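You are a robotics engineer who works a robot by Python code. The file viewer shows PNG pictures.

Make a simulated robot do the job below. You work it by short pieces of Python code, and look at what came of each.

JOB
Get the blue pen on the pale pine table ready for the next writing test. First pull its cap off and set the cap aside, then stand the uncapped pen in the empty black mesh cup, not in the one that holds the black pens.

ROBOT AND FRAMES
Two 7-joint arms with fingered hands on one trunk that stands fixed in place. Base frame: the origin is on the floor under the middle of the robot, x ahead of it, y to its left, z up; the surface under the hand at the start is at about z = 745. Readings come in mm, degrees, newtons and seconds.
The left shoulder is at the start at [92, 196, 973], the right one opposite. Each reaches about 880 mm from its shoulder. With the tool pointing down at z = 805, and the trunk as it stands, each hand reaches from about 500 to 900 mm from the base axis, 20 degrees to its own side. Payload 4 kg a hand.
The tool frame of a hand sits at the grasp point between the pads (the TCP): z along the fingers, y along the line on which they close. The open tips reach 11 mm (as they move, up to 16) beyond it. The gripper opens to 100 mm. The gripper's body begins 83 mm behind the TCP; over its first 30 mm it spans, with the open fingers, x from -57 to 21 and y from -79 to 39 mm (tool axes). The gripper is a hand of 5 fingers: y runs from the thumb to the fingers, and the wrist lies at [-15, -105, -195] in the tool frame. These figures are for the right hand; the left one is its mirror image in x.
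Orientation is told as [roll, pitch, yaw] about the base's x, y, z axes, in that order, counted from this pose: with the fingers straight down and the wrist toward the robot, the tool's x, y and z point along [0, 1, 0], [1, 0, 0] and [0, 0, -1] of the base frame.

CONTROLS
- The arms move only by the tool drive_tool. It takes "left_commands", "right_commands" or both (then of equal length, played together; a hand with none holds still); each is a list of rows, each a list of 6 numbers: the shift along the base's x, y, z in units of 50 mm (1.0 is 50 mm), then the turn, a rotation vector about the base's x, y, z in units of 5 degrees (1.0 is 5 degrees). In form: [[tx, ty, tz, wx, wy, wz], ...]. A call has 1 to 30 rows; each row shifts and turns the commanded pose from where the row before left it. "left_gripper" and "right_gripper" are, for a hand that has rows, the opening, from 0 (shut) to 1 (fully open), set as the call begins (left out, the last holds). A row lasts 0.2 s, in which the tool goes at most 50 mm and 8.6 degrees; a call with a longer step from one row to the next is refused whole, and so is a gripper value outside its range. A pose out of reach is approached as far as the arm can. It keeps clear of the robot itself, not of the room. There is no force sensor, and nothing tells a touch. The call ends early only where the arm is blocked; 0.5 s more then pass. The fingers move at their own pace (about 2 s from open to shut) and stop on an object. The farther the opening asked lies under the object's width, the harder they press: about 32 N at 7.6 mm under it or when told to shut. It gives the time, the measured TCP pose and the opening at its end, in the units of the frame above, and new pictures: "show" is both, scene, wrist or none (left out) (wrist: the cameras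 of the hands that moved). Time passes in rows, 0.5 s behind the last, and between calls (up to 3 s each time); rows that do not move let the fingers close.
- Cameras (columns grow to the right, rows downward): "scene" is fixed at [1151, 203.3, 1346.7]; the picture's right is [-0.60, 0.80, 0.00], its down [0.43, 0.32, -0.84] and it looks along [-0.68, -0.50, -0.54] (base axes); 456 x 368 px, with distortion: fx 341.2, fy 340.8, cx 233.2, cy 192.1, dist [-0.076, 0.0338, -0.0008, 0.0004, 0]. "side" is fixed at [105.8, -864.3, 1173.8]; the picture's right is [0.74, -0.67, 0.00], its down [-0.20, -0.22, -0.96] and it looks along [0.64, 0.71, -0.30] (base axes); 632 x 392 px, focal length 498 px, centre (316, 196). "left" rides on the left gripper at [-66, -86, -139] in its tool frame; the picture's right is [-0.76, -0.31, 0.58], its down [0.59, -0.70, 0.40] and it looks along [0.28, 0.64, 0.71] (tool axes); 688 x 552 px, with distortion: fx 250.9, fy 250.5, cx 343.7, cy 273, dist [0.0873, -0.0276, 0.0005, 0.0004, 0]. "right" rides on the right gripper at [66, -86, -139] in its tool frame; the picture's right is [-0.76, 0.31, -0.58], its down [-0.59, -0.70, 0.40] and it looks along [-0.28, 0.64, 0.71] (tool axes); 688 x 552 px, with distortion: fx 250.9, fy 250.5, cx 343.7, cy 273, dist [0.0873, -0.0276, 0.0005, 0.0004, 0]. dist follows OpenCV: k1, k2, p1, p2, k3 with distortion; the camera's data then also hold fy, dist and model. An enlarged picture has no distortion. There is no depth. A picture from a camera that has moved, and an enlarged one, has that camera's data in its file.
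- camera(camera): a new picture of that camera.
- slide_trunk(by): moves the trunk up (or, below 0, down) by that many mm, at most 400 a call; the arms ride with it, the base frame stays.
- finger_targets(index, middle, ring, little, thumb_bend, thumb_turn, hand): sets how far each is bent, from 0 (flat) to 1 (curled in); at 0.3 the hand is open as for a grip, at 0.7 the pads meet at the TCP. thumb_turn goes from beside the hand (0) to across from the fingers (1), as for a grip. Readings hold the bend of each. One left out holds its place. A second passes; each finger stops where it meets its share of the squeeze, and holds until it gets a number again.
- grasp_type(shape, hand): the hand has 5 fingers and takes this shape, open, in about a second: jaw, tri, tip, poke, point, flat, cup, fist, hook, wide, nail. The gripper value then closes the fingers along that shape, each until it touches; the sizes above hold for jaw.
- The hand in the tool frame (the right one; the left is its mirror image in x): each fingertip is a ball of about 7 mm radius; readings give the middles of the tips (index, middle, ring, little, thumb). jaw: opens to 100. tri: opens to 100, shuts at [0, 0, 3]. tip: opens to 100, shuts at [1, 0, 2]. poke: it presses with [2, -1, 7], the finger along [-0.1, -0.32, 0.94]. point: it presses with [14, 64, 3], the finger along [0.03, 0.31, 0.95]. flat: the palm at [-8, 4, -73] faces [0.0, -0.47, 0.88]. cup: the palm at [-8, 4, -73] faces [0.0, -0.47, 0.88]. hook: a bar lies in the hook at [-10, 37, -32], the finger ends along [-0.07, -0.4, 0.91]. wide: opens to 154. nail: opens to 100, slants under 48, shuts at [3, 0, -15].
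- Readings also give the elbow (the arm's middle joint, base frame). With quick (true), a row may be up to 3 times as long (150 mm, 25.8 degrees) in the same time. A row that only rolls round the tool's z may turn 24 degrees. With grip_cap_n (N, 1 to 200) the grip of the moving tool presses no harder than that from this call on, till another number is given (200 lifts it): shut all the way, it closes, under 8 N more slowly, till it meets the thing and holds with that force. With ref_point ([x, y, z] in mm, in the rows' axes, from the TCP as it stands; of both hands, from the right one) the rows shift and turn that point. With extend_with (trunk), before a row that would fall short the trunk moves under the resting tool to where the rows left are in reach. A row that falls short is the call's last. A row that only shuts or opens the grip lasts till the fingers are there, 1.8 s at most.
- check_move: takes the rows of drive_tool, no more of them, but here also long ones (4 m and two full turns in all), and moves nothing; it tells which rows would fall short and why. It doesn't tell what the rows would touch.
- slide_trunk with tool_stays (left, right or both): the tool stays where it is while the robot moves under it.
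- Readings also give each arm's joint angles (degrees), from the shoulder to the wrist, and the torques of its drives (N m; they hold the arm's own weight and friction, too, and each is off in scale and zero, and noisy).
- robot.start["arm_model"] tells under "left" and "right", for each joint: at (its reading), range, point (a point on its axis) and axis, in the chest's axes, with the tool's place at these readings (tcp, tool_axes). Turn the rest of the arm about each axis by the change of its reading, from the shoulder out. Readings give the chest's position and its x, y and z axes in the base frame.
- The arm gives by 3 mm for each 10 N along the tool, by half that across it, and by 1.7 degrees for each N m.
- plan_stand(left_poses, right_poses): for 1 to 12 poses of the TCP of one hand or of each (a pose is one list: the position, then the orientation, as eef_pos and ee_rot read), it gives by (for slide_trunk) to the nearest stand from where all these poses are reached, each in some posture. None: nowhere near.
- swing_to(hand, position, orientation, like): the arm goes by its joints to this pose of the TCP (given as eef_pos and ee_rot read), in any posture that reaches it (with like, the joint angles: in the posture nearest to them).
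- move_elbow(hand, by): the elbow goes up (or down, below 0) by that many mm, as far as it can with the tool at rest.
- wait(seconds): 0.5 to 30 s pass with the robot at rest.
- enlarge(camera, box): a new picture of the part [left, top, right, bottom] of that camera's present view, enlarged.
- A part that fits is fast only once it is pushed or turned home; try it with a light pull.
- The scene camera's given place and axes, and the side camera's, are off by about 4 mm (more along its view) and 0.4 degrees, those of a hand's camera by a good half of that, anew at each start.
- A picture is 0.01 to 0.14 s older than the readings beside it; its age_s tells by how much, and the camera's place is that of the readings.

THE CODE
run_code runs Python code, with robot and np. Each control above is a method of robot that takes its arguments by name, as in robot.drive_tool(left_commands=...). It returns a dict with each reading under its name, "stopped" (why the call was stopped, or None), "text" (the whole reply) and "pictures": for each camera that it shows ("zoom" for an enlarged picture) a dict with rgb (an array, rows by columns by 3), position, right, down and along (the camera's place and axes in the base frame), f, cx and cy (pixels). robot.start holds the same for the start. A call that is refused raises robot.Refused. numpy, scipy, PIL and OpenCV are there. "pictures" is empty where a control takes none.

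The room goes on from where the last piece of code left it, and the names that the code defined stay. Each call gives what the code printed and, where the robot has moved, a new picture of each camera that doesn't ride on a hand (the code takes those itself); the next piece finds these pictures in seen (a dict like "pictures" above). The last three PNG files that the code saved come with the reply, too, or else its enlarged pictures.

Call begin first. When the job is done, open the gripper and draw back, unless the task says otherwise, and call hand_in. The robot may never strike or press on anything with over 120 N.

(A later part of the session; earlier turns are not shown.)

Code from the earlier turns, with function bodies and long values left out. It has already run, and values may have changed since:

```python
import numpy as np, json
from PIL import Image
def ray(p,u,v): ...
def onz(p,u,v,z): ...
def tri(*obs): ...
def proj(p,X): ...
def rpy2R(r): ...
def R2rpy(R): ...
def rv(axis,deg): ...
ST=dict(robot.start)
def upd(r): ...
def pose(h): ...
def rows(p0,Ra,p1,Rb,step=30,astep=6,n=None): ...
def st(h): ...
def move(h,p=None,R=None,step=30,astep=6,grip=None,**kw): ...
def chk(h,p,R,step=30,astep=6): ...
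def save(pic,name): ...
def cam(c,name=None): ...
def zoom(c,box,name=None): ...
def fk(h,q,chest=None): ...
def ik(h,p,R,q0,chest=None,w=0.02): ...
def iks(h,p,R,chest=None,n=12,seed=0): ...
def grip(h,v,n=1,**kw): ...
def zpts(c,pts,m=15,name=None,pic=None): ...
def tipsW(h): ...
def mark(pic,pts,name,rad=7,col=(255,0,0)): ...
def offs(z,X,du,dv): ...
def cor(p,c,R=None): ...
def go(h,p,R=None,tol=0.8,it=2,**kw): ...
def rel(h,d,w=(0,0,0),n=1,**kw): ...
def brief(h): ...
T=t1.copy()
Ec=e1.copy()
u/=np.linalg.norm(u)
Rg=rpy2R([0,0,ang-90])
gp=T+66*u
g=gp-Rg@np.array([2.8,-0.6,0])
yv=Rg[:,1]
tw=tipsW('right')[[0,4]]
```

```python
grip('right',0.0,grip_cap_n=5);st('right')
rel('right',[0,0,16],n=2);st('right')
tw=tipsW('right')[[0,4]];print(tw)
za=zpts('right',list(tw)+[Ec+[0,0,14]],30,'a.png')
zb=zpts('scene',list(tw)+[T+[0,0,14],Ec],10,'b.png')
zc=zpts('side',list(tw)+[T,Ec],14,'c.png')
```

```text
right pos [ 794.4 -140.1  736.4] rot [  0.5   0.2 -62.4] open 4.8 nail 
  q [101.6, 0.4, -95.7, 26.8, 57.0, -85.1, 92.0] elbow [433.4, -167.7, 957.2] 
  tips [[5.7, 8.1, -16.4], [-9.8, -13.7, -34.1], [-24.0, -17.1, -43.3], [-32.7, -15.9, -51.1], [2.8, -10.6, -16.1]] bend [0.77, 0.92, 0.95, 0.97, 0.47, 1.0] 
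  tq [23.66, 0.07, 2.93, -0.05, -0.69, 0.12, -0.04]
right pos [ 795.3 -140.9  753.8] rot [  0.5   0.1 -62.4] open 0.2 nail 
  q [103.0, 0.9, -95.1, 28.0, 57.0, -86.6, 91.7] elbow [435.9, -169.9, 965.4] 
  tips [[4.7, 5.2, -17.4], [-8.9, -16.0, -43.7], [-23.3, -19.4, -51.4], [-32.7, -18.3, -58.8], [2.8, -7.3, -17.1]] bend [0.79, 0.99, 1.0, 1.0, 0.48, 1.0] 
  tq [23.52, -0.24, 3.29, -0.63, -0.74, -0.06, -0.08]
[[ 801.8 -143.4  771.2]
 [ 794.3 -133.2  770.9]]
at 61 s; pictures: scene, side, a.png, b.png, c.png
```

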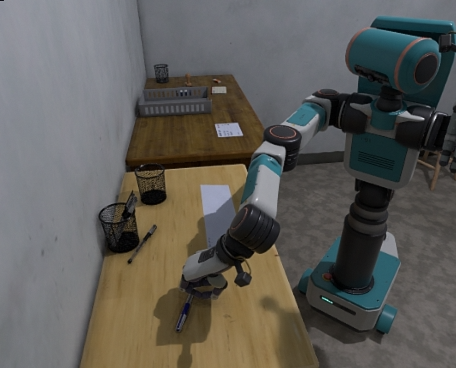

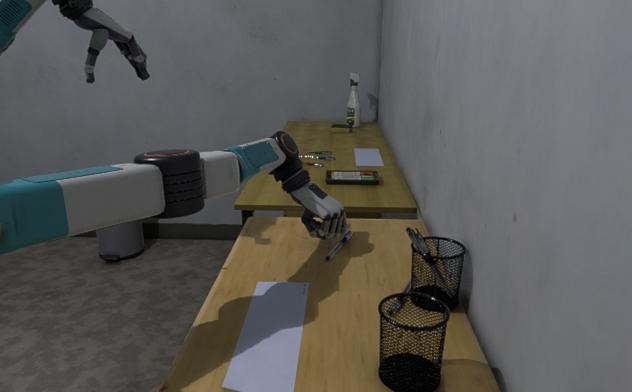

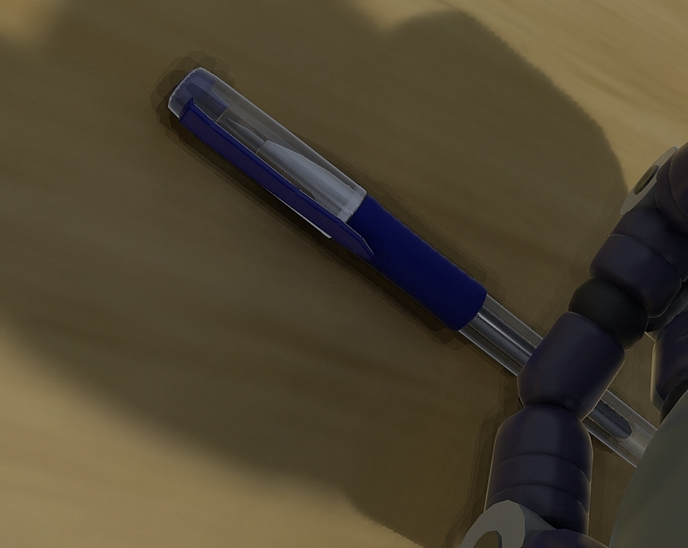

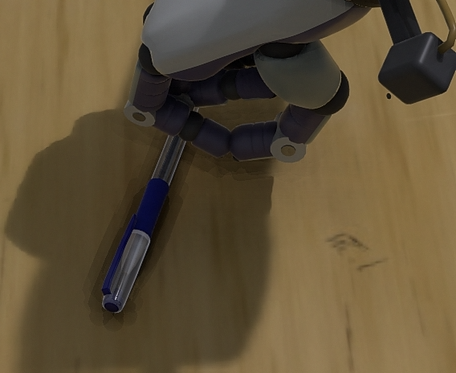

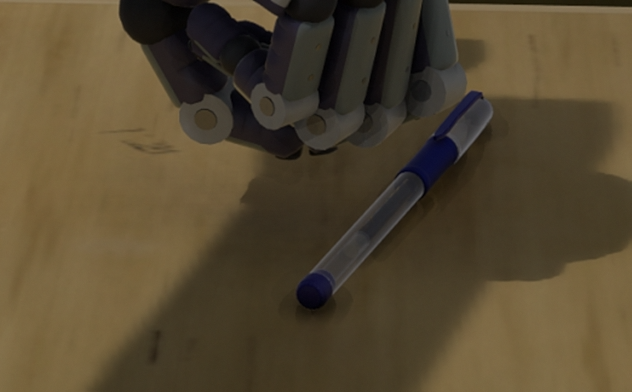

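```python
rel('right',[-25,-15,70],n=4);brief('right')
r=upd(robot.slide_trunk(by=-70,tool_stays='both'));print(r['text'])
grip('right',0.22)
za=zpts('right',[T+[10,-22,0],Ec+[10,-22,0]],20,'a.png')
zb=zpts('scene',[T+[10,-22,0],Ec+[10,-22,0]],10,'b.png')
zc=zpts('side',[T+[10,-22,0],Ec+[10,-22,0]],10,'c.png')
```

```text
[ 771.8 -157.   820.6] [  0.6   0.1 -62.4] 0.2 [23.37, -0.42, 5.36, -1.0, -0.64, -0.17, -0.14]
t: 63.9
left_eef_pos: [521.0, 199.3, 1099.4]
left_ee_rot: [0.0, 0.1, -0.1]
left_opening: 99.6
left_shape: jaw
left_bend: [0.3, 0.3, 0.3, 0.3, 0.3, 0.98]
left_fingertips: [[-4.9, 55.2, -0.4], [10.6, 57.3, 3.9], [28.6, 58.3, 0.7], [43.1, 52.7, -21.0], [0.2, -58.3, 2.4]]
left_joint angles: [149.7, 46.2, -73.3, 94.8, 94.4, -109.1, 49.7]
left_joint torques: [11.49, -4.03, 5.63, -2.76, -0.52, 0.57, -0.08]
left_elbow: [308.7, 422.7, 1079.9]
right_eef_pos: [770.6, -156.6, 822.1]
right_ee_rot: [0.4, 0.1, -62.4]
right_opening: 0.2
right_shape: nail
right_bend: [0.79, 1.0, 1.0, 1.0, 0.98, 1.0]
right_fingertips: [[4.7, 5.2, -17.4], [-8.3, -15.7, -45.3], [-23.4, -18.8, -53.5], [-32.4, -18.1, -61.6], [3.6, -6.8, -16.3]]
right_joint angles: [122.1, 14.2, -95.2, 54.5, 64.5, -101.9, 96.8]
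right_joint torques: [22.64, -0.32, 5.67, -0.95, -0.71, -0.08, -0.07]
right_elbow: [446.8, -249.3, 978.2]
trunk travel left (down, up): [-105.0, 642.0]
chest position: [97.8, 0.5, 910.4]
chest axes: [[0.9457, -0.0014, -0.3251], [0.0015, 1.0, 0.0], [0.3251, -0.0005, 0.9457]]
at 65 s; pictures: scene, side, a.png, b.png, c.png
```

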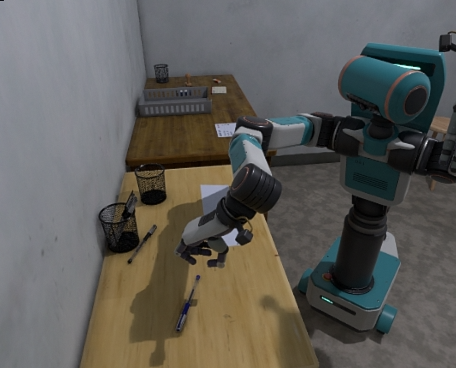

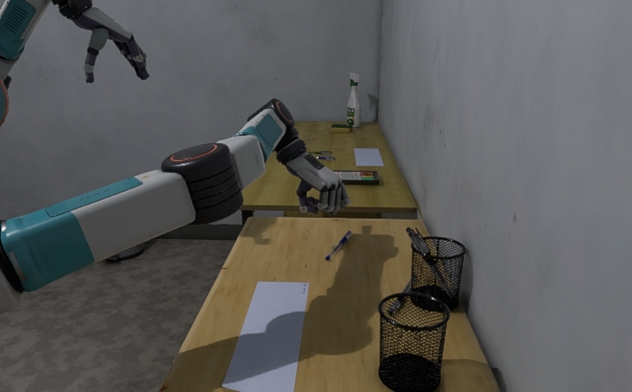

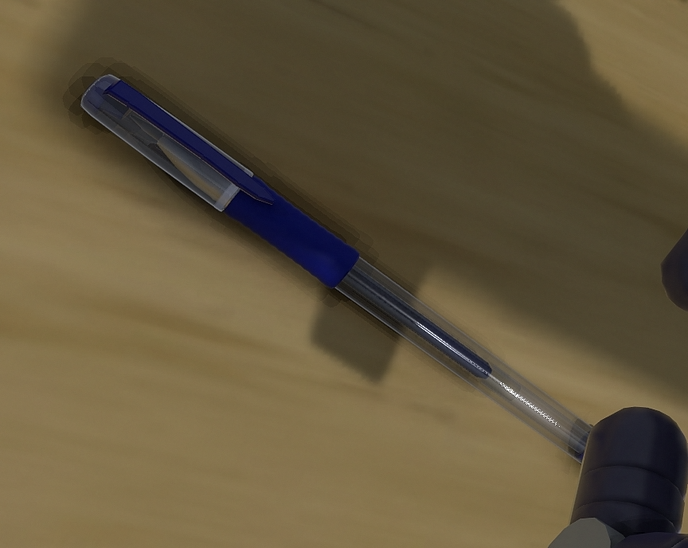

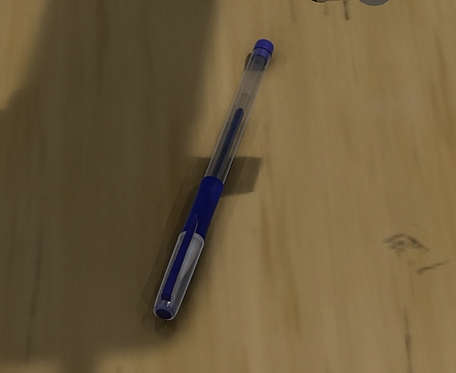

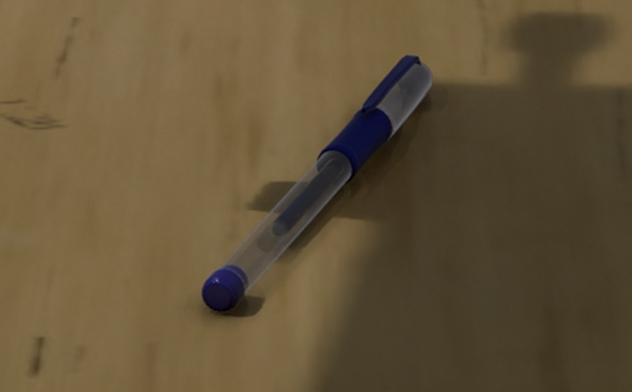

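```python
zaC,zbC,zcC=cor(za,'right'),cor(zb,'scene'),cor(zc,'side')
e1,er=tri((zaC,92,89),(zbC,164,313),(zcC,418,74));print('end',e1,er)
t1,er=tri((zbC,264,46),(zcC,219,296));print('tail',t1,er)
gb,er=tri((zaC,346,269),(zbC,212,185),(zcC,335,168));print('gb',gb,er)
mo,er=tri((zaC,236,192),(zbC,192,241),(zcC,376,124));print('mouth',mo,er)
T=t1.copy();Ec=e1.copy();u=Ec-T;u[2]=0;u/=np.linalg.norm(u);ang=np.degrees(np.arctan2(u[1],u[0]));print(ang,(gb-T)@u,(mo-T)@u,(Ec-T)@u)
Rg=rpy2R([0,0,ang-90])
gp=gb+10*u
g=gp-Rg@np.array([3,-0.6,0]);print(gp,g)
print(chk('right',[g[0],g[1],737],Rg))
print(iks('right',[g[0],g[1],737],Rg,n=5)[:2])
```

```text
end [ 884.  -128.7  751.9] [0.9, 0.4, 0.5]
tail [ 749.6 -193.8  749.8] [0.5, 0.5]
gb [ 824.4 -157.7  750.3] [0.5, 0.8, 0.5]
mouth [ 851.5 -144.5  750.9] [0.9, 0.4, 0.7]
25.8300979845226 83.08089769222438 113.19377816222836 149.3290748144372
[ 833.4 -153.3  750.3] [ 831.  -155.2  750.3]
right hand would fall short: row 4 (row 4: the arm is stretched; short by 6.0 mm and 0.0 degrees; the last pose is in reach with the trunk moved by -50.0 mm; with extend_with the robot looks for a place from which the rows are in reach)
right fingertips at the last pose, as now bent (base frame): [[841.0, -170.0, 751.0], [818.0, -148.0, 771.0], [803.0, -150.0, 778.0], [794.0, -155.0, 786.0], [824.0, -137.0, 752.0]]
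[]
at 65 s; pictures: scene, side
```

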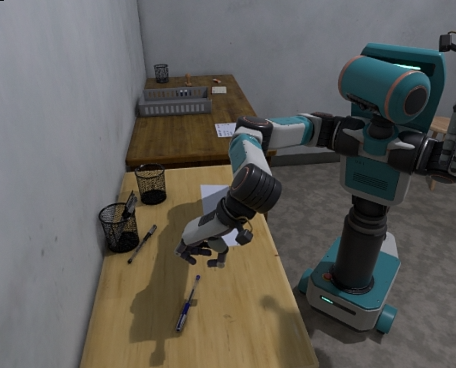

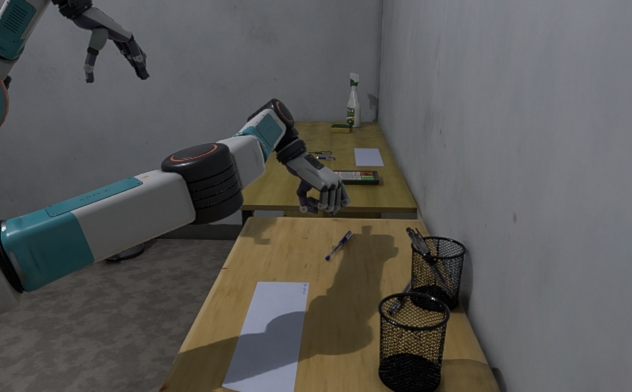

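```python
move('left',[560,200,940]);st('left')
move('right',[785,-160,795]);
r=upd(robot.slide_trunk(by=-80,tool_stays='both'));st('right');st('left');print(ST['chest position'],ST['chest axes'])
print(chk('right',[g[0],g[1],737],Rg))
for o in iks('right',[g[0],g[1],737],Rg,n=8):print(o)
```

```text
left pos [558.4 200.4 942. ] rot [0.  0.1 0. ] open 99.6 jaw 
  q [132.5, 56.2, -77.1, 114.4, 84.1, -94.7, 57.1] elbow [311.0, 464.9, 1000.5] 
  tips [[-4.9, 55.2, -0.4], [10.6, 57.3, 3.9], [28.6, 58.3, 0.7], [43.1, 52.7, -21.0], [0.2, -58.3, 2.4]] bend [0.3, 0.3, 0.3, 0.3, 0.3, 0.98] 
  tq [12.66, -2.94, 7.73, -2.16, -0.64, 0.33, -0.05]
right pos [ 783.9 -160.3  796.3] rot [  0.5   0.1 -62.3] open 22.1 nail 
  q [132.2, 15.8, -92.1, 56.9, 64.8, -106.9, 95.1] elbow [468.1, -258.7, 925.3] 
  tips [[3.2, 17.5, -14.5], [-8.0, -10.4, -32.8], [-23.1, -16.5, -41.0], [-32.9, -16.0, -48.4], [2.1, -19.5, -14.7]] bend [0.72, 0.91, 0.94, 0.96, 0.48, 1.0] 
  tq [21.78, -0.42, 5.56, -1.12, -0.7, 0.01, -0.05]
left pos [558.4 200.4 942.3] rot [0.  0.1 0. ] open 99.6 jaw 
  q [145.1, 52.3, -70.1, 108.2, 90.3, -104.9, 55.2] elbow [341.6, 449.5, 953.1] 
  tips [[-4.9, 55.2, -0.4], [10.6, 57.3, 3.9], [28.6, 58.3, 0.7], [43.1, 52.7, -21.0], [0.2, -58.3, 2.4]] bend [0.3, 0.3, 0.3, 0.3, 0.3, 0.98] 
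  tq [11.51, -3.48, 6.28, -2.21, -0.74, 0.53, 0.04]
[127.4, 0.7, 836.1] [[0.9044, -0.0002, -0.4266], [0.0002, 1.0, -0.0001], [0.4266, 0.0, 0.9044]]
every row is in reach
right fingertips at the last pose, as now bent (base frame): [[842.0, -170.0, 750.0], [819.0, -149.0, 769.0], [803.0, -150.0, 777.0], [795.0, -155.0, 785.0], [825.0, -137.0, 751.0]]
(np.float64(20.215870146797243), array([ 128.9,    4.8, -104.7,   34.9,   71.7,  -94.8,   90.3]), array([ 481.6, -194.5,  902.1]))
(np.float64(16.91003499457271), array([ 125.6,    5.3,  -93.2,   34.9, -119.6,   98.1,  -91.2]), array([ 484.4, -196.8,  888.3]))
(np.float64(14.413690030502664), array([ 122.8,    5.2,  -83.6,   34.9, -129.1,  100.6,  -92.9]), array([ 486.3, -196.5,  876.6]))
(np.float64(9.604756329704145), array([ 116. ,    2.9,  -59.1,   34.9, -154.4,  105.4,  -99.2]), array([ 489. , -186.8,  848. ]))
(np.float64(1.7181447882714203), array([110.5, -21.3,  33.8,  34.9, -72.1, -94.7,  55.9]), array([472.1, -86.8, 826.3]))
(np.float64(1.486454514942107), array([110.7, -21.5,  34.8,  34.9, -73.1, -94.4,  55.8]), array([471.8, -85.8, 827. ]))
at 70 s; pictures: scene, side
```

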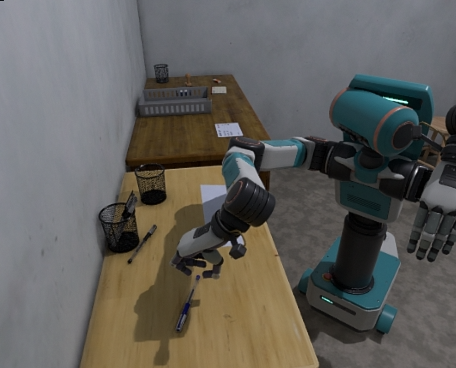

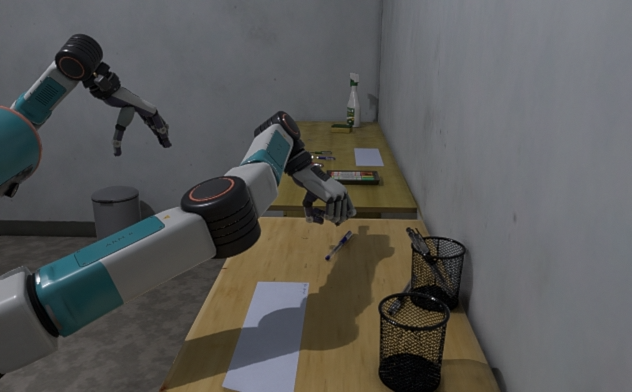

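```python
go('right',[g[0],g[1],770],Rg)
go('right',[g[0],g[1],746],Rg);st('right');print(g)
tw=tipsW('right')[[0,4]];print(tw,tw.mean(0),gp)
za=zpts('right',list(tw),30,'a.png')
zb=zpts('scene',list(tw),22,'b.png')
zc=zpts('side',list(tw),20,'c.png')
```

```text
right pos [ 832.6 -156.8  744.6] rot [  0.3  -0.2 -63.9] open 22.1 nail 
  q [126.4, 5.5, -92.9, 35.1, 60.4, -98.4, 88.3] elbow [484.0, -197.1, 892.4] 
  tips [[3.2, 17.5, -14.5], [-8.0, -10.4, -32.8], [-23.1, -16.5, -41.0], [-32.9, -16.0, -48.4], [2.1, -19.5, -14.7]] bend [0.72, 0.91, 0.94, 0.96, 0.48, 1.0] 
  tq [24.09, 0.37, 4.21, -0.96, -0.78, -0.11, -0.1]
[ 831.  -155.2  750.3]
[[ 843.1 -171.1  759.2]
 [ 825.8 -138.4  759.2]] [ 834.4 -154.7  759.2] [ 833.4 -153.3  750.3]
at 73 s; pictures: scene, side, a.png, b.png, c.png
```

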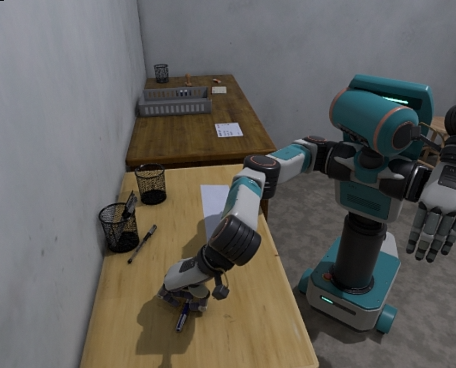

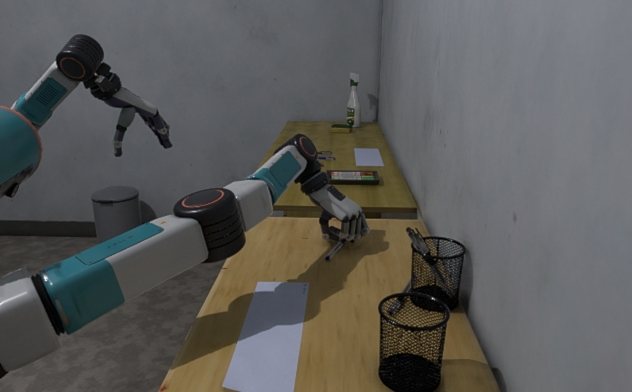

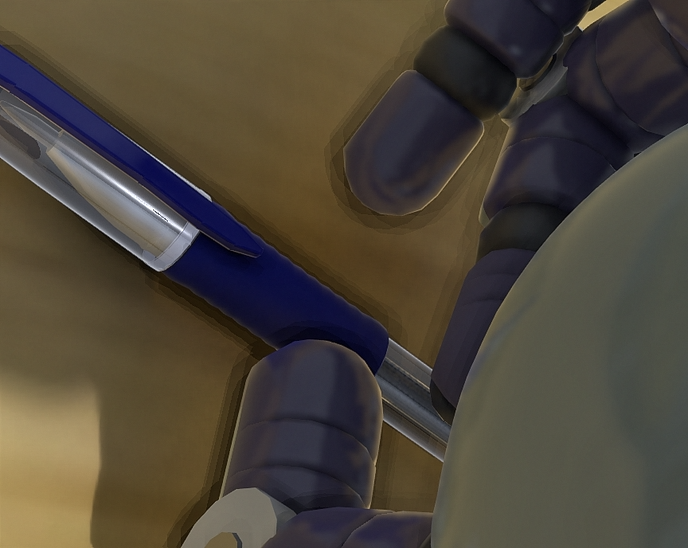

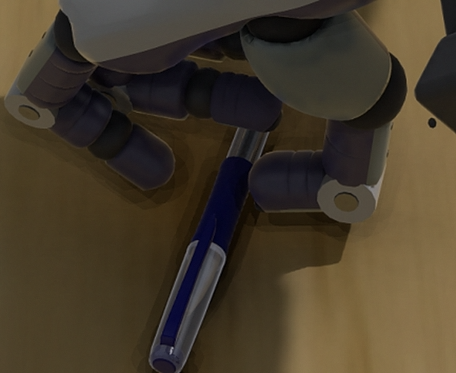

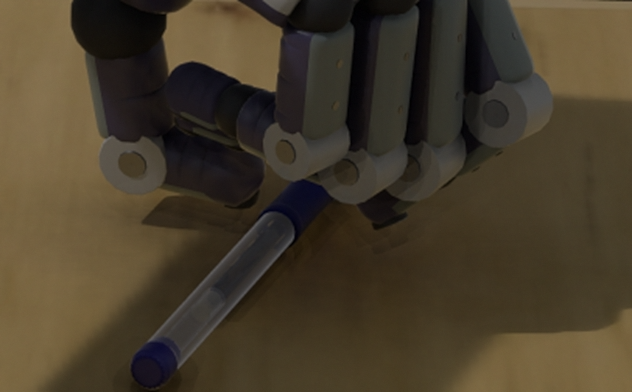

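```python
yv=Rg[:,1]
rel('right',-2.3*yv+np.array([0,0,-4]),n=2);brief('right')
for dz in (1.5,1,1,1,1,1):
    rel('right',[0,0,-dz]);brief('right')
    if ST['right_joint torques'][0]<21.3:break
tw=tipsW('right')[[0,4]];print(tw,tw.mean(0),gp)
zb=zpts('scene',list(tw),18,'a.png')
grip('right',0.0,grip_cap_n=4);st('right')
zb=zpts('scene',list(tw),18,'b.png')
zc=zpts('side',list(tw),16,'c.png')
```

```text
[ 831.7 -154.4  740.7] [  0.3  -0.3 -63.9] 22.1 [23.57, 0.57, 4.15, -0.39, -0.71, -0.08, -0.06]
[ 832.4 -154.2  739.4] [  0.3  -0.2 -63.9] 22.1 [23.76, 0.8, 4.15, -0.54, -0.73, -0.12, -0.04]
[ 832.1 -154.6  739.4] [  0.3  -0.2 -63.9] 22.1 [24.02, 0.43, 4.16, -0.66, -0.71, -0.04, -0.1]
[ 829.7 -155.4  737.7] [  0.4  -0.3 -63.9] 22.1 [21.78, 0.33, 4.04, -0.36, -0.48, -0.09, -0.12]
[ 829.4 -154.4  739.5] [  0.3  -0.3 -63.9] 22.2 [21.06, 0.44, 3.92, -0.31, -0.3, -0.38, -0.13]
[[ 840.  -168.9  754.9]
 [ 822.6 -135.9  754.1]] [ 831.3 -152.4  754.5] [ 833.4 -153.3  750.3]
right pos [ 830.9 -154.   737.7] rot [  0.2  -0.2 -63.9] open 7.2 nail 
  q [125.7, 6.1, -92.7, 37.0, 60.1, -98.6, 89.7] elbow [485.1, -203.0, 888.9] 
  tips [[4.3, 9.9, -15.6], [-7.4, -11.8, -33.0], [-23.1, -16.5, -41.0], [-32.9, -16.0, -48.4], [1.8, -12.6, -15.4]] bend [0.76, 0.91, 0.94, 0.96, 0.48, 1.0] 
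  tq [21.38, 0.27, 3.98, 0.07, -0.42, 0.14, -0.05]
at 77 s; pictures: scene, side, a.png, b.png, c.png
```

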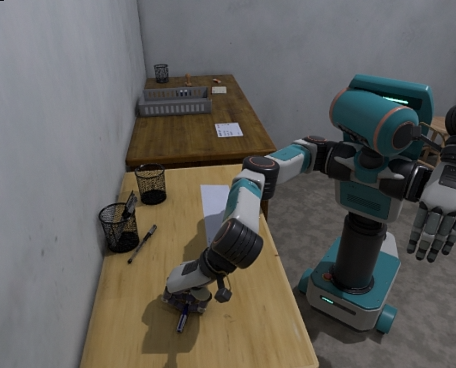

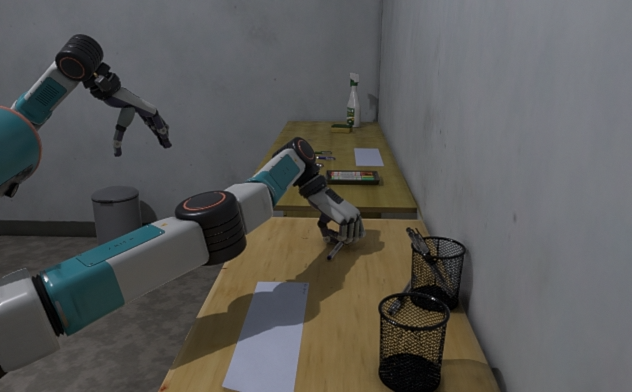

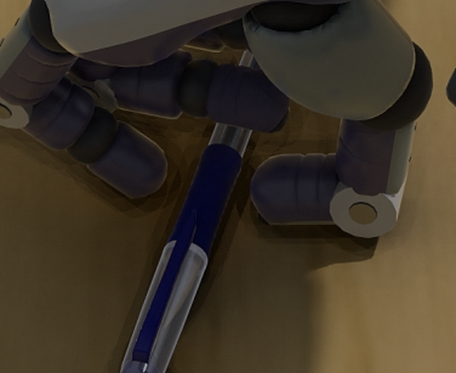

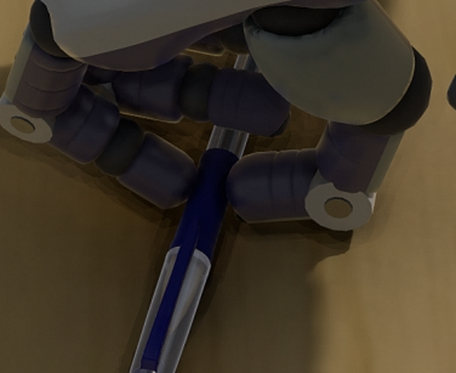

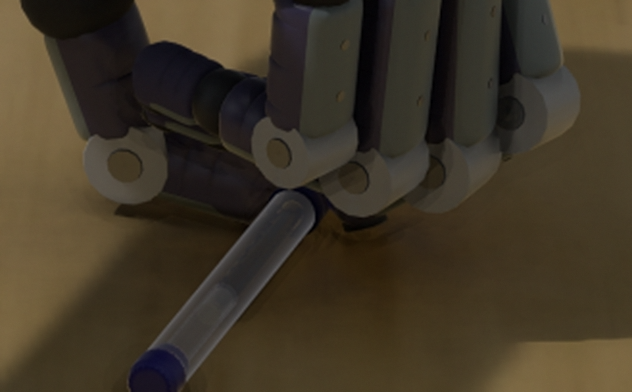

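```python
rel('right',[0,0,10],n=2);st('right')
tw=tipsW('right')[[0,4]];print(tw)
za=zpts('right',list(tw)+[Ec+[0,0,8]],20,'a.png')
zb=zpts('scene',list(tw)+[T+[0,0,8],Ec],10,'b.png')
zc=zpts('side',list(tw)+[T,Ec],10,'c.png')
```

```text
right pos [ 829.5 -155.2  746.2] rot [  0.2  -0.2 -64. ] open 5.8 nail 
  q [126.3, 5.8, -92.4, 36.2, 60.0, -99.1, 88.8] elbow [482.5, -204.2, 892.9] 
  tips [[3.9, 9.5, -15.5], [-8.6, -14.9, -43.1], [-23.4, -19.0, -49.7], [-32.5, -16.6, -57.8], [3.4, -11.0, -16.3]] bend [0.77, 0.98, 0.99, 1.0, 0.47, 1.0] 
  tq [24.28, 0.64, 4.26, -0.54, -0.73, -0.09, -0.04]
[[ 837.1 -162.   761.7]
 [ 827.7 -143.8  762.5]]
at 78 s; pictures: scene, side, a.png, b.png, c.png
```

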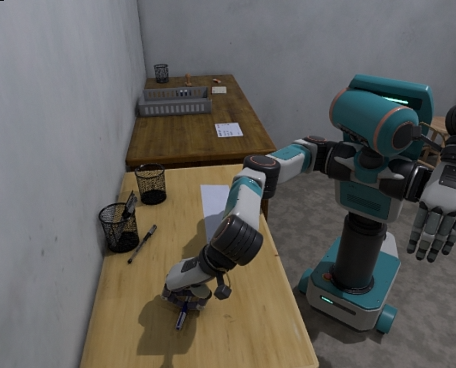

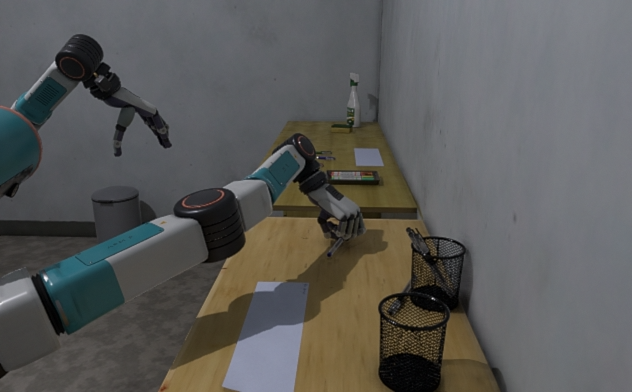

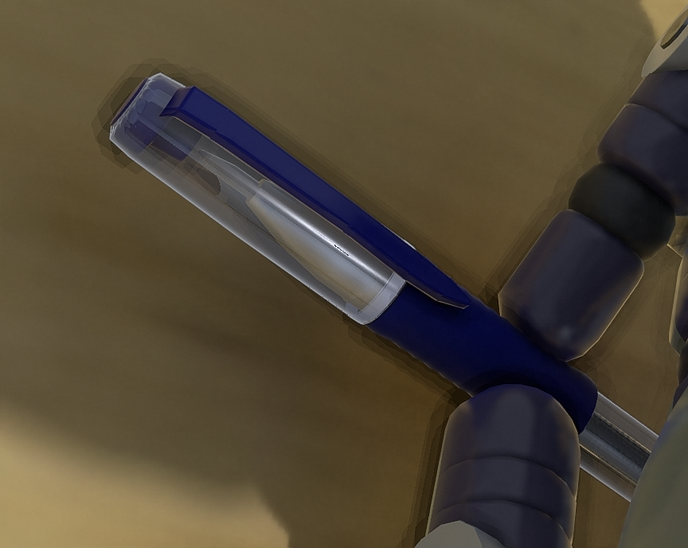

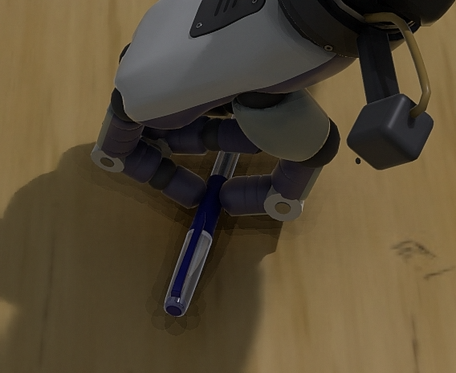

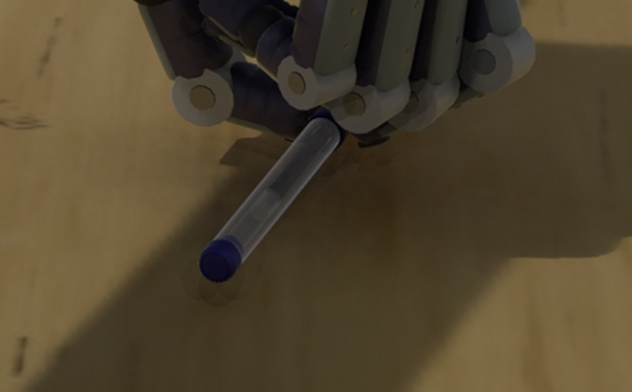

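```python
def frame(z,y):
    z=np.array(z,float);z/=np.linalg.norm(z);y=np.array(y,float);y=y-z*(y@z);y/=np.linalg.norm(y);return np.c_[np.cross(y,z),y,z]
aH=78
uH=np.array([np.cos(np.radians(aH)),np.sin(np.radians(aH)),0]);nH=np.array([uH[1],-uH[0],0]);Z=np.array([0,0,1.])
PH=np.array([705,-130,835.])
RL=frame(-uH,nH*np.cos(np.radians(20))-Z*np.sin(np.radians(20)))
RR=frame(uH,nH*np.cos(np.radians(20))-Z*np.sin(np.radians(20)))
print(R2rpy(RL),R2rpy(RR))
chest0=(np.array(robot.start['chest position']),np.array(robot.start['chest axes']).T)
print('left now');[print(o) for o in iks('left',PH+40*uH,RL,n=8)]
print('left high trunk');[print(o) for o in iks('left',PH+40*uH,RL,chest0,n=8)]
print('right high trunk');[print(o) for o in iks('right',PH-70*uH,RR,chest0,n=8)]
pre=PH+170*uH+[-30,0,30]
print(chk('left',pre,RL))
box0=[230,230,400,380]
q1=zoom('right',box0,'a.png')
```

```text
[-90.  20. -12.] [ 90.  20. -12.]
left now
(np.float64(54.85344652295416), array([106. ,  32.3, -71.5,  89.1, -72.2,  27.9, -99.7]), array([448.5, 356.1, 788.3]))
(np.float64(47.92892021518854), array([ 91.5,  24.9, -48.4,  89.1, -90.6,  43.5, -95.6]), array([447.3, 321. , 717.2]))
(np.float64(46.572858572964975), array([ 90. ,  23.6, -45.6,  89.1, -92.5,  45.7, -95.7]), array([446.8, 314.3, 708.9]))
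(np.float64(23.065921571289742), array([  76.7,    0.1,  -12.7,   89.1, -116.4,   73.7, -104. ]), array([432.5, 190.7, 637.3]))
(np.float64(6.64645610912433), array([ 150.3,   20.4, -140.4,   89.2,   72.8,   28.3,  153.6]), array([427.9, 298.4, 997.1]))
(np.float64(1.0334762257207046), array([ -60.9,  146. ,   89.2,   89.1,  -46.3,   17.6, -115.4]), array([446.2, 363.9, 847.4]))
left high trunk
(np.float64(40.435616226788966), array([  69.8,   17.4,  -46.4,   69.7,  -79.3,   41.2, -126.7]), array([380.3, 277.7, 802.8]))
(np.float64(39.45280340411679), array([  68.8,   16.5,  -44. ,   69.7,  -81.6,   42.7, -126.3]), array([378.6, 272.8, 797.8]))
(np.float64(37.09763956964912), array([  80.1,   23.7,  -67.6,   69.7,  -55.6,   29.7, -134.9]), array([394.5, 308.1, 851.8]))
(np.float64(32.26963094011746), array([  63.3,    9.3,  -29.1,   69.7,  -95. ,   52.3, -126. ]), array([368.2, 236.5, 771. ]))
(np.float64(9.463817399633916), array([  58.9,  -13.5,    7.1,   69.7, -125.9,   75.9, -135.6]), array([349.8, 119.2, 757.6]))
(np.float64(1.491348522736871), array([ 119.5,   12.1, -145.5,   69.7,   75.5,   39. ,  147.1]), array([ 426. ,  250.9, 1039.5]))
right high trunk
(np.float64(51.44298009364276), array([  43.1,   38.4,  -11.1,   92.6,  -92.6,   47. , -114.5]), array([ 251. , -405.5,  749.8]))
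(np.float64(51.442220739392624), array([  45.1,   44.1,  -18.4,   92.6,  -87. ,   40.7, -114.6]), array([ 247.9, -428.5,  771.3]))
(np.float64(51.439974783177604), array([  52. ,   53.3,  -34.3,   92.6,  -74.6,   29.8, -117.6]), array([ 247. , -461.6,  816.3]))
(np.float64(21.69170058625744), array([ 115. ,   60.2, -125.3,   92.5, -129.2,  -18.7,  -34.1]), array([ 284.4, -482.2,  992.7]))
(np.float64(20.198399831358156), array([  51.2,   -2.8,   32.8,   92.6, -129.2,   89.6, -131.5]), array([ 320.5, -196.4,  715. ]))
(np.float64(7.4830708858950175), array([124. ,  -8.4, 139.5,  92.6, -45.9, -93.8, -30.5]), array([ 422.3, -165.9, 1068.4]))
(np.float64(3.789461389702609), array([ 126.1,   54.4, -143.2,   92.6,   69.5,   26.5,  134.3]), array([ 300.6, -465.1, 1031.3]))
(np.float64(1.4210854715202004e-14), array([-66. , 119.4,  56.2,  92.6,  48.9,  18.2, 147.3]), array([ 283.2, -483.2,  989.8]))
every row is in reach
left fingertips at the last pose, as now bent (base frame): [[763.0, 25.0, 850.0], [759.0, 22.0, 834.0], [755.0, 27.0, 817.0], [750.0, 49.0, 805.0], [657.0, 44.0, 883.0]]
at 78 s; pictures: scene, side, a.png
```

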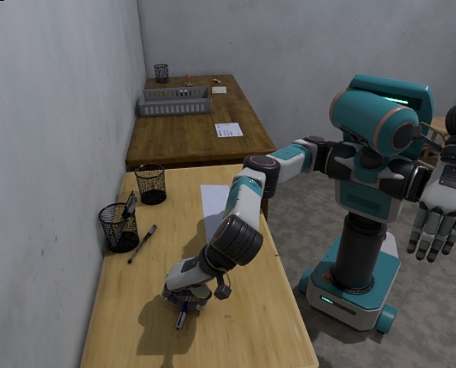

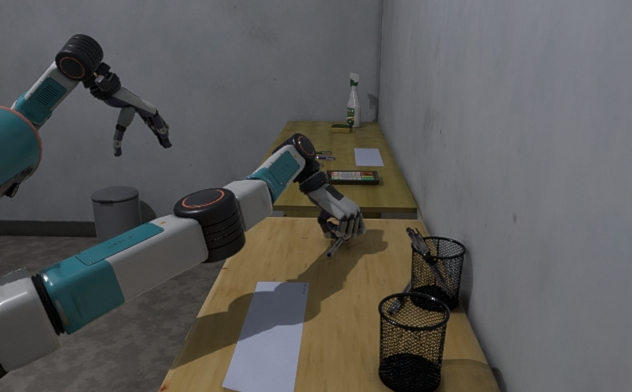

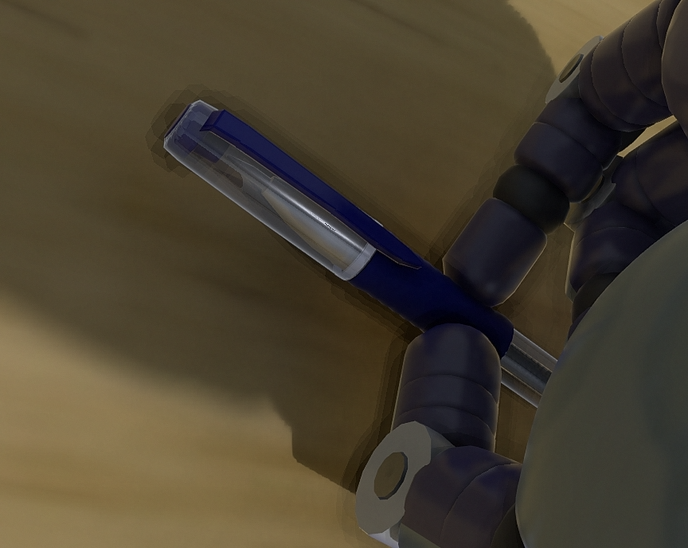

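```python
pre=np.array([690,110,880.])
move('left',pre,RL,astep=7.5);
upd(robot.grasp_type(shape='tri',hand='left'));grip('left',0.3);st('left');st('right')
q2=zoom('right',box0,'b.png')
Image.fromarray(np.hstack([q1['rgb'],q2['rgb']])).save('a.png')
cam('left','c.png');print(ST['t'])
```

```text
left pos [691.6 109.2 879.4] rot [-89.8  20.3 -11.8] open 27.8 tri 
  q [101.2, 54.3, -56.5, 91.7, 128.7, -47.0, 62.4] elbow [363.1, 459.6, 790.4] 
  tips [[-9.2, 20.6, 4.1], [9.1, 20.8, 4.4], [24.9, -17.2, -40.9], [34.7, -15.9, -48.7], [-0.7, -22.2, 1.7]] bend [0.59, 0.59, 0.94, 0.96, 0.58, 1.0] 
  tq [15.02, 2.14, 8.56, 1.17, 0.55, 0.71, -0.03]
right pos [ 831.8 -153.9  747.2] rot [  0.2  -0.1 -63.9] open 5.8 nail 
  q [126.5, 5.5, -92.2, 35.7, 59.9, -99.1, 88.5] elbow [483.3, -199.0, 892.5] 
  tips [[3.9, 9.5, -15.5], [-8.6, -14.9, -43.1], [-23.2, -18.7, -51.3], [-33.6, -16.0, -58.2], [1.8, -11.0, -16.0]] bend [0.77, 0.98, 1.0, 1.0, 0.47, 1.0] 
  tq [23.68, 0.31, 3.99, -0.44, -0.7, 0.0, -0.08]
84.6
at 85 s; pictures: scene, side, b.png, a.png, c.png
```

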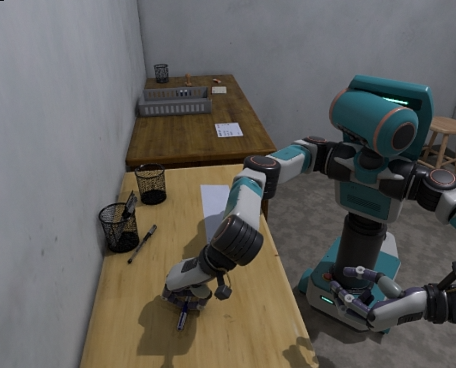

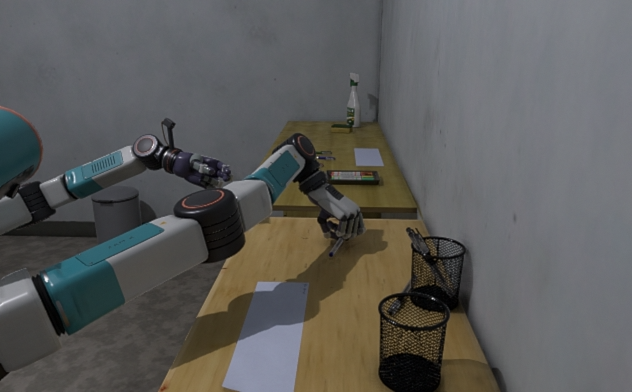

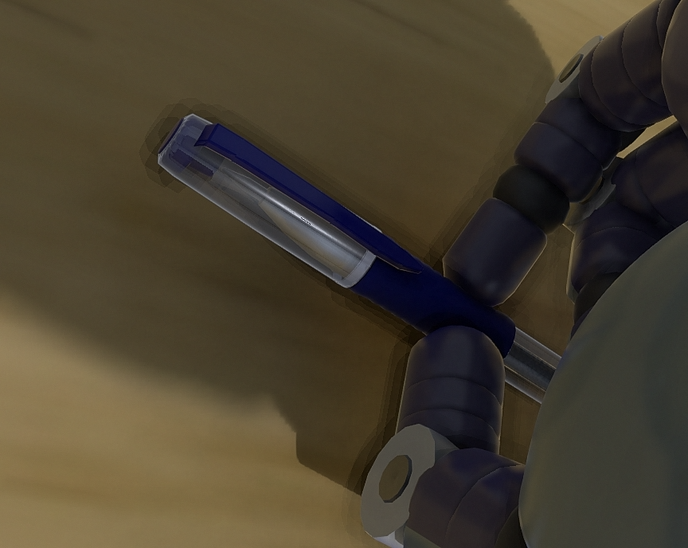

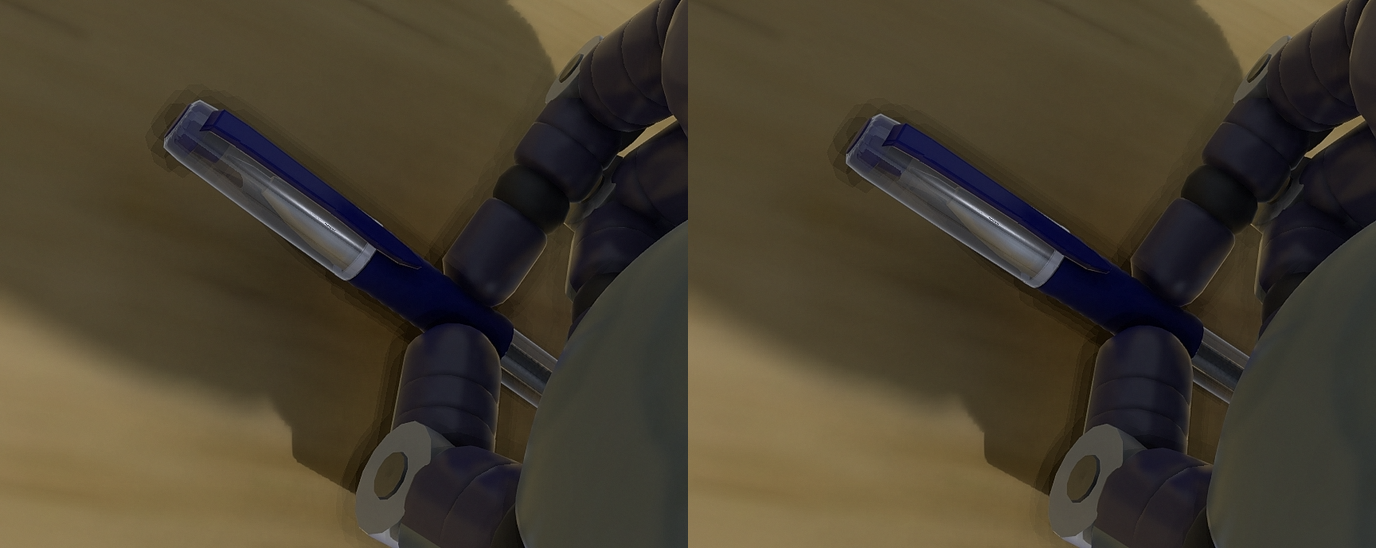

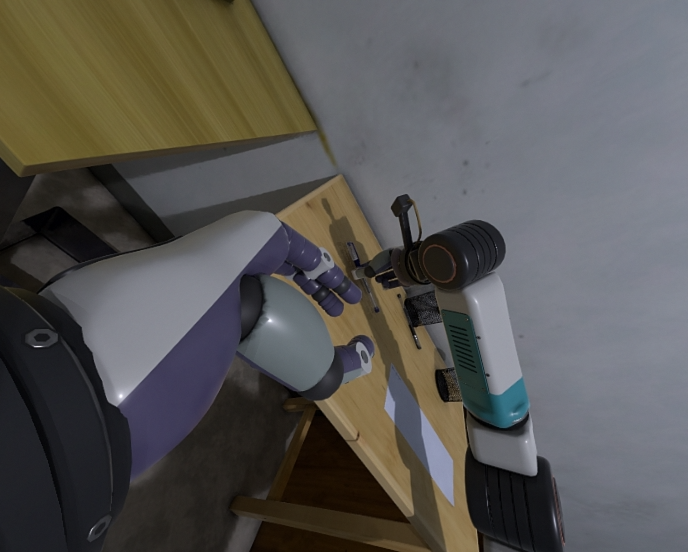

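```python
RH=rpy2R([0,0,aH-90-2])
tH=PH+np.array([0,0,-14.])-RH@np.array([3,0,0])
q,e=ik('right',tH,RH,np.array(ST['right_joint angles']));print(q,e,fk('right',q)[2][3])
print(chk('right',[tH[0],tH[1],765],RH))
rel('right',[0,0,12],n=2)
move('right',[tH[0],tH[1]-10,775],RH,step=15,astep=5);st('right')
move('right',tH+[0,0,-10],RH,step=15);st('right')
p,R=pose('right');pin=p+R@np.array([3,0,-13]);
q3=zoom('right',box0,'a.png')
zb=zpts('scene',[pin-95*uH,pin+60*uH],10,'b.png')
zc=zpts('left',[pin-95*uH,pin+60*uH],20,'c.png');print(ST['t'])
```

```text
[132.4  35.6 -81.8  94.   69.9 -95.   68.7] 0.011213103115890237 [ 430.1 -373.2  916.9]
every row is in reach
right fingertips at the last pose, as now bent (base frame): [[712.0, -133.0, 780.0], [686.0, -138.0, 807.0], [679.0, -152.0, 815.0], [678.0, -162.0, 822.0], [693.0, -130.0, 780.0]]
right pos [ 704.8 -142.1  771.1] rot [ -0.3   0.4 -13.8] open 4.3 nail 
  q [130.3, 38.8, -86.5, 98.0, 68.4, -90.0, 71.1] elbow [425.8, -390.4, 901.2] 
  tips [[3.4, 9.8, -15.1], [-8.6, -14.9, -43.1], [-23.2, -18.7, -51.3], [-33.6, -16.0, -58.2], [2.5, -11.2, -15.0]] bend [0.76, 0.98, 1.0, 1.0, 0.47, 1.0] 
  tq [18.31, -1.49, 8.21, -1.33, -0.59, 0.11, -0.1]
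right pos [ 703.1 -133.9  811.7] rot [  0.2   0.5 -14. ] open 4.3 nail 
  q [132.5, 36.5, -84.6, 94.9, 70.6, -92.6, 69.5] elbow [424.2, -375.5, 922.1] 
  tips [[3.4, 9.8, -15.1], [-8.6, -14.9, -43.1], [-23.2, -18.7, -51.3], [-33.6, -16.0, -58.2], [2.5, -11.2, -15.0]] bend [0.76, 0.98, 1.0, 1.0, 0.47, 1.0] 
  tq [19.01, -0.86, 8.0, -0.97, -0.7, 0.27, -0.07]
89.5
at 89 s; pictures: scene, side, a.png, b.png, c.png
```

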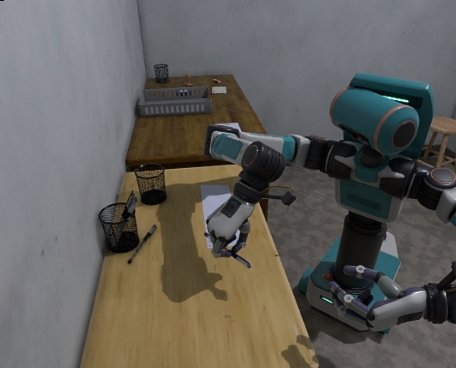

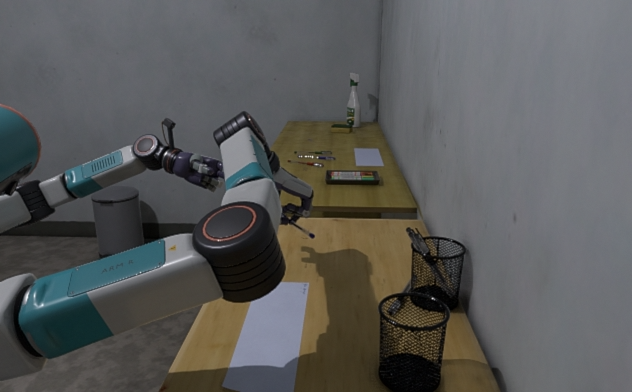

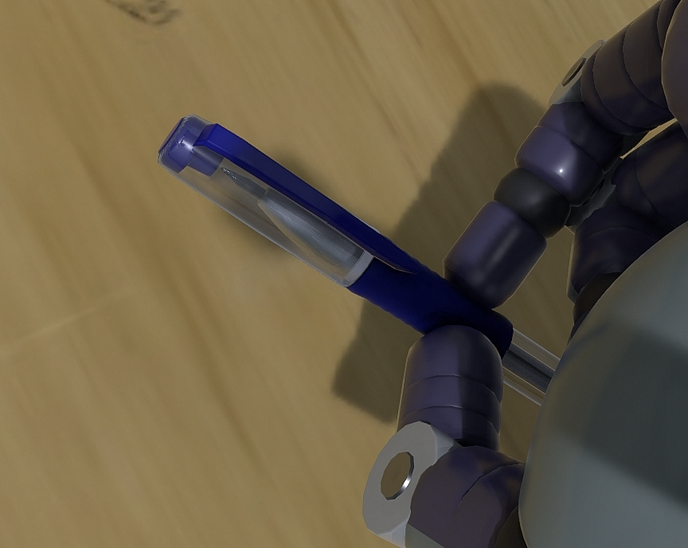

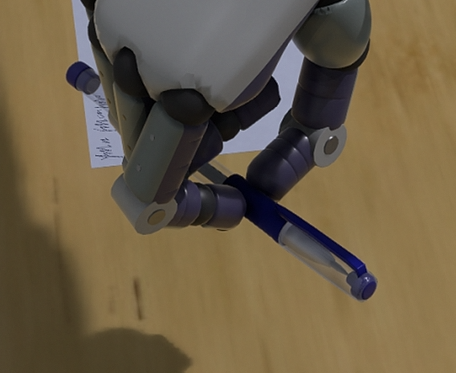

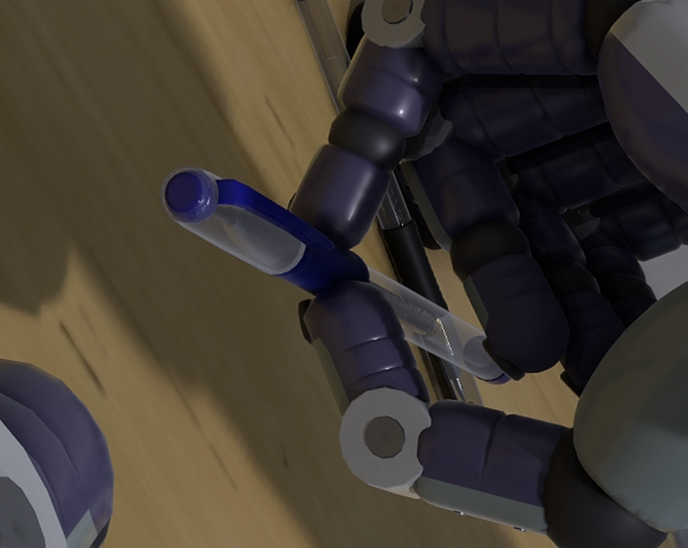

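```python
aC,bC,cC=cor(q3,'right'),cor(zb,'scene'),cor(zc,'left')
print('end RS',tri((aC,170,137),(bC,368,290)),'all',tri((aC,170,137),(bC,368,290),(cC,185,190)))
print('mouth',tri((aC,361,272),(bC,283,232)))
zd=zpts('side',[pin-95*uH],14,'a.png')
twl=tipsW('left')[[0,1,4]]
zl=zpts('left',twl,22);mark(zl,twl,'b.png');print([proj(zl,x) for x in twl])
z=zpts('scene',twl,12);mark(cor(z,'scene'),twl,'c.png')
```

```text
end RS (array([714.9, -74.2, 824.8]), [0.5, 0.5]) all (array([714.7, -74.3, 824.6]), [0.6, 0.6, 0.3])
mouth (array([ 707.6, -112.8,  821.7]), [1.0, 1.0])
[array([364.6, 115.5]), array([265.3, 191.9]), array([421.4, 438.4])]
at 89 s; pictures: a.png, b.png, c.png
```

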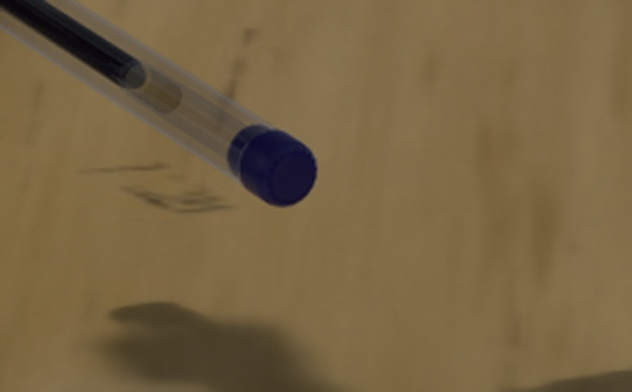

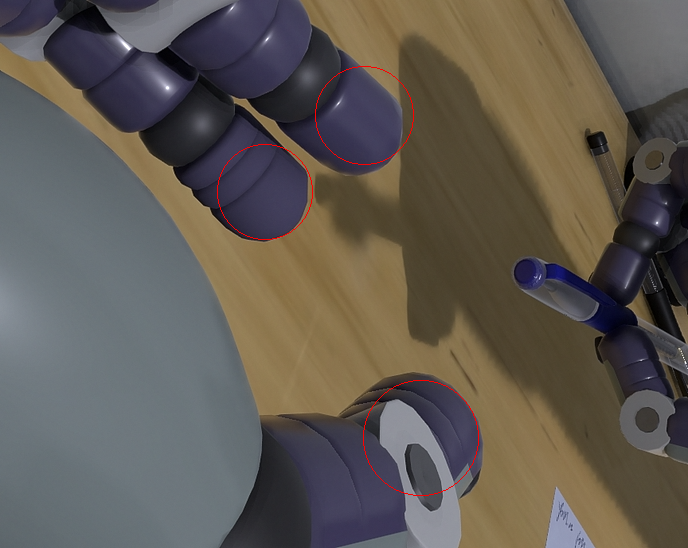

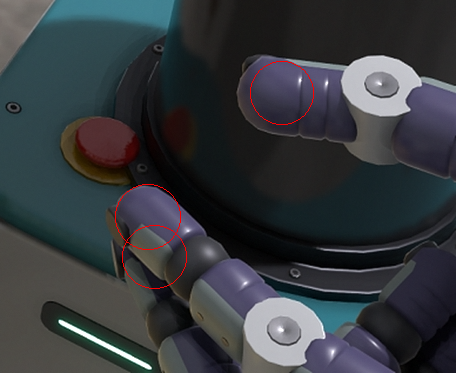

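```python
tl,er=tri((bC,76,72),(cor(zd,'side'),292,174));print(tl,er)
ce=np.array([714.8,-74.3,824.7]);ax=ce-tl;print(np.linalg.norm(ax));ax/=np.linalg.norm(ax);print(ax*100)
nA=np.cross(ax,Z);nA/=np.linalg.norm(nA)
RL=frame(-ax,nA*np.cos(np.radians(20))-Z*np.sin(np.radians(20)))
gL=ce-16*ax-RL@np.array([0,1.5,0])
print(chk('left',gL,RL))
move('left',gL+70*ax,RL)
go('left',gL+28*ax,RL,it=1,step=20);st('left');print(gL+28*ax)
twl=tipsW('left')[[0,1,4]]
za=zpts('left',list(twl)+[ce-40*ax],15,'a.png')
zb=zpts('scene',list(twl)+[ce-40*ax],10,'b.png')
zc=zpts('right',list(twl)+[ce-40*ax],15,'c.png');print(ST['t'])
```

```text
[ 686.9 -221.   823.5] [0.1, 0.1]
149.31675907691397
[18.7 98.2  0.8]
every row is in reach
left fingertips at the last pose, as now bent (base frame): [[733.0, -98.0, 825.0], [727.0, -97.0, 808.0], [694.0, -45.0, 807.0], [693.0, -38.0, 798.0], [689.0, -89.0, 832.0]]
left pos [715.4 -63.7 823.1] rot [-89.6  20.4 -10.7] open 28.3 tri 
  q [105.3, 36.4, -72.4, 91.0, 110.6, -27.4, 77.8] elbow [436.8, 374.2, 791.0] 
  tips [[-9.8, 22.2, 4.3], [9.3, 21.7, 4.2], [24.9, -17.2, -40.9], [33.9, -15.2, -47.9], [0.0, -23.8, 2.6]] bend [0.58, 0.58, 0.94, 0.95, 0.58, 1.0] 
  tq [18.07, 0.53, 9.7, 0.69, 0.23, 0.93, -0.08]
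[715.7 -62.3 825.3]
92.6
at 93 s; pictures: scene, side, a.png, b.png, c.png
```

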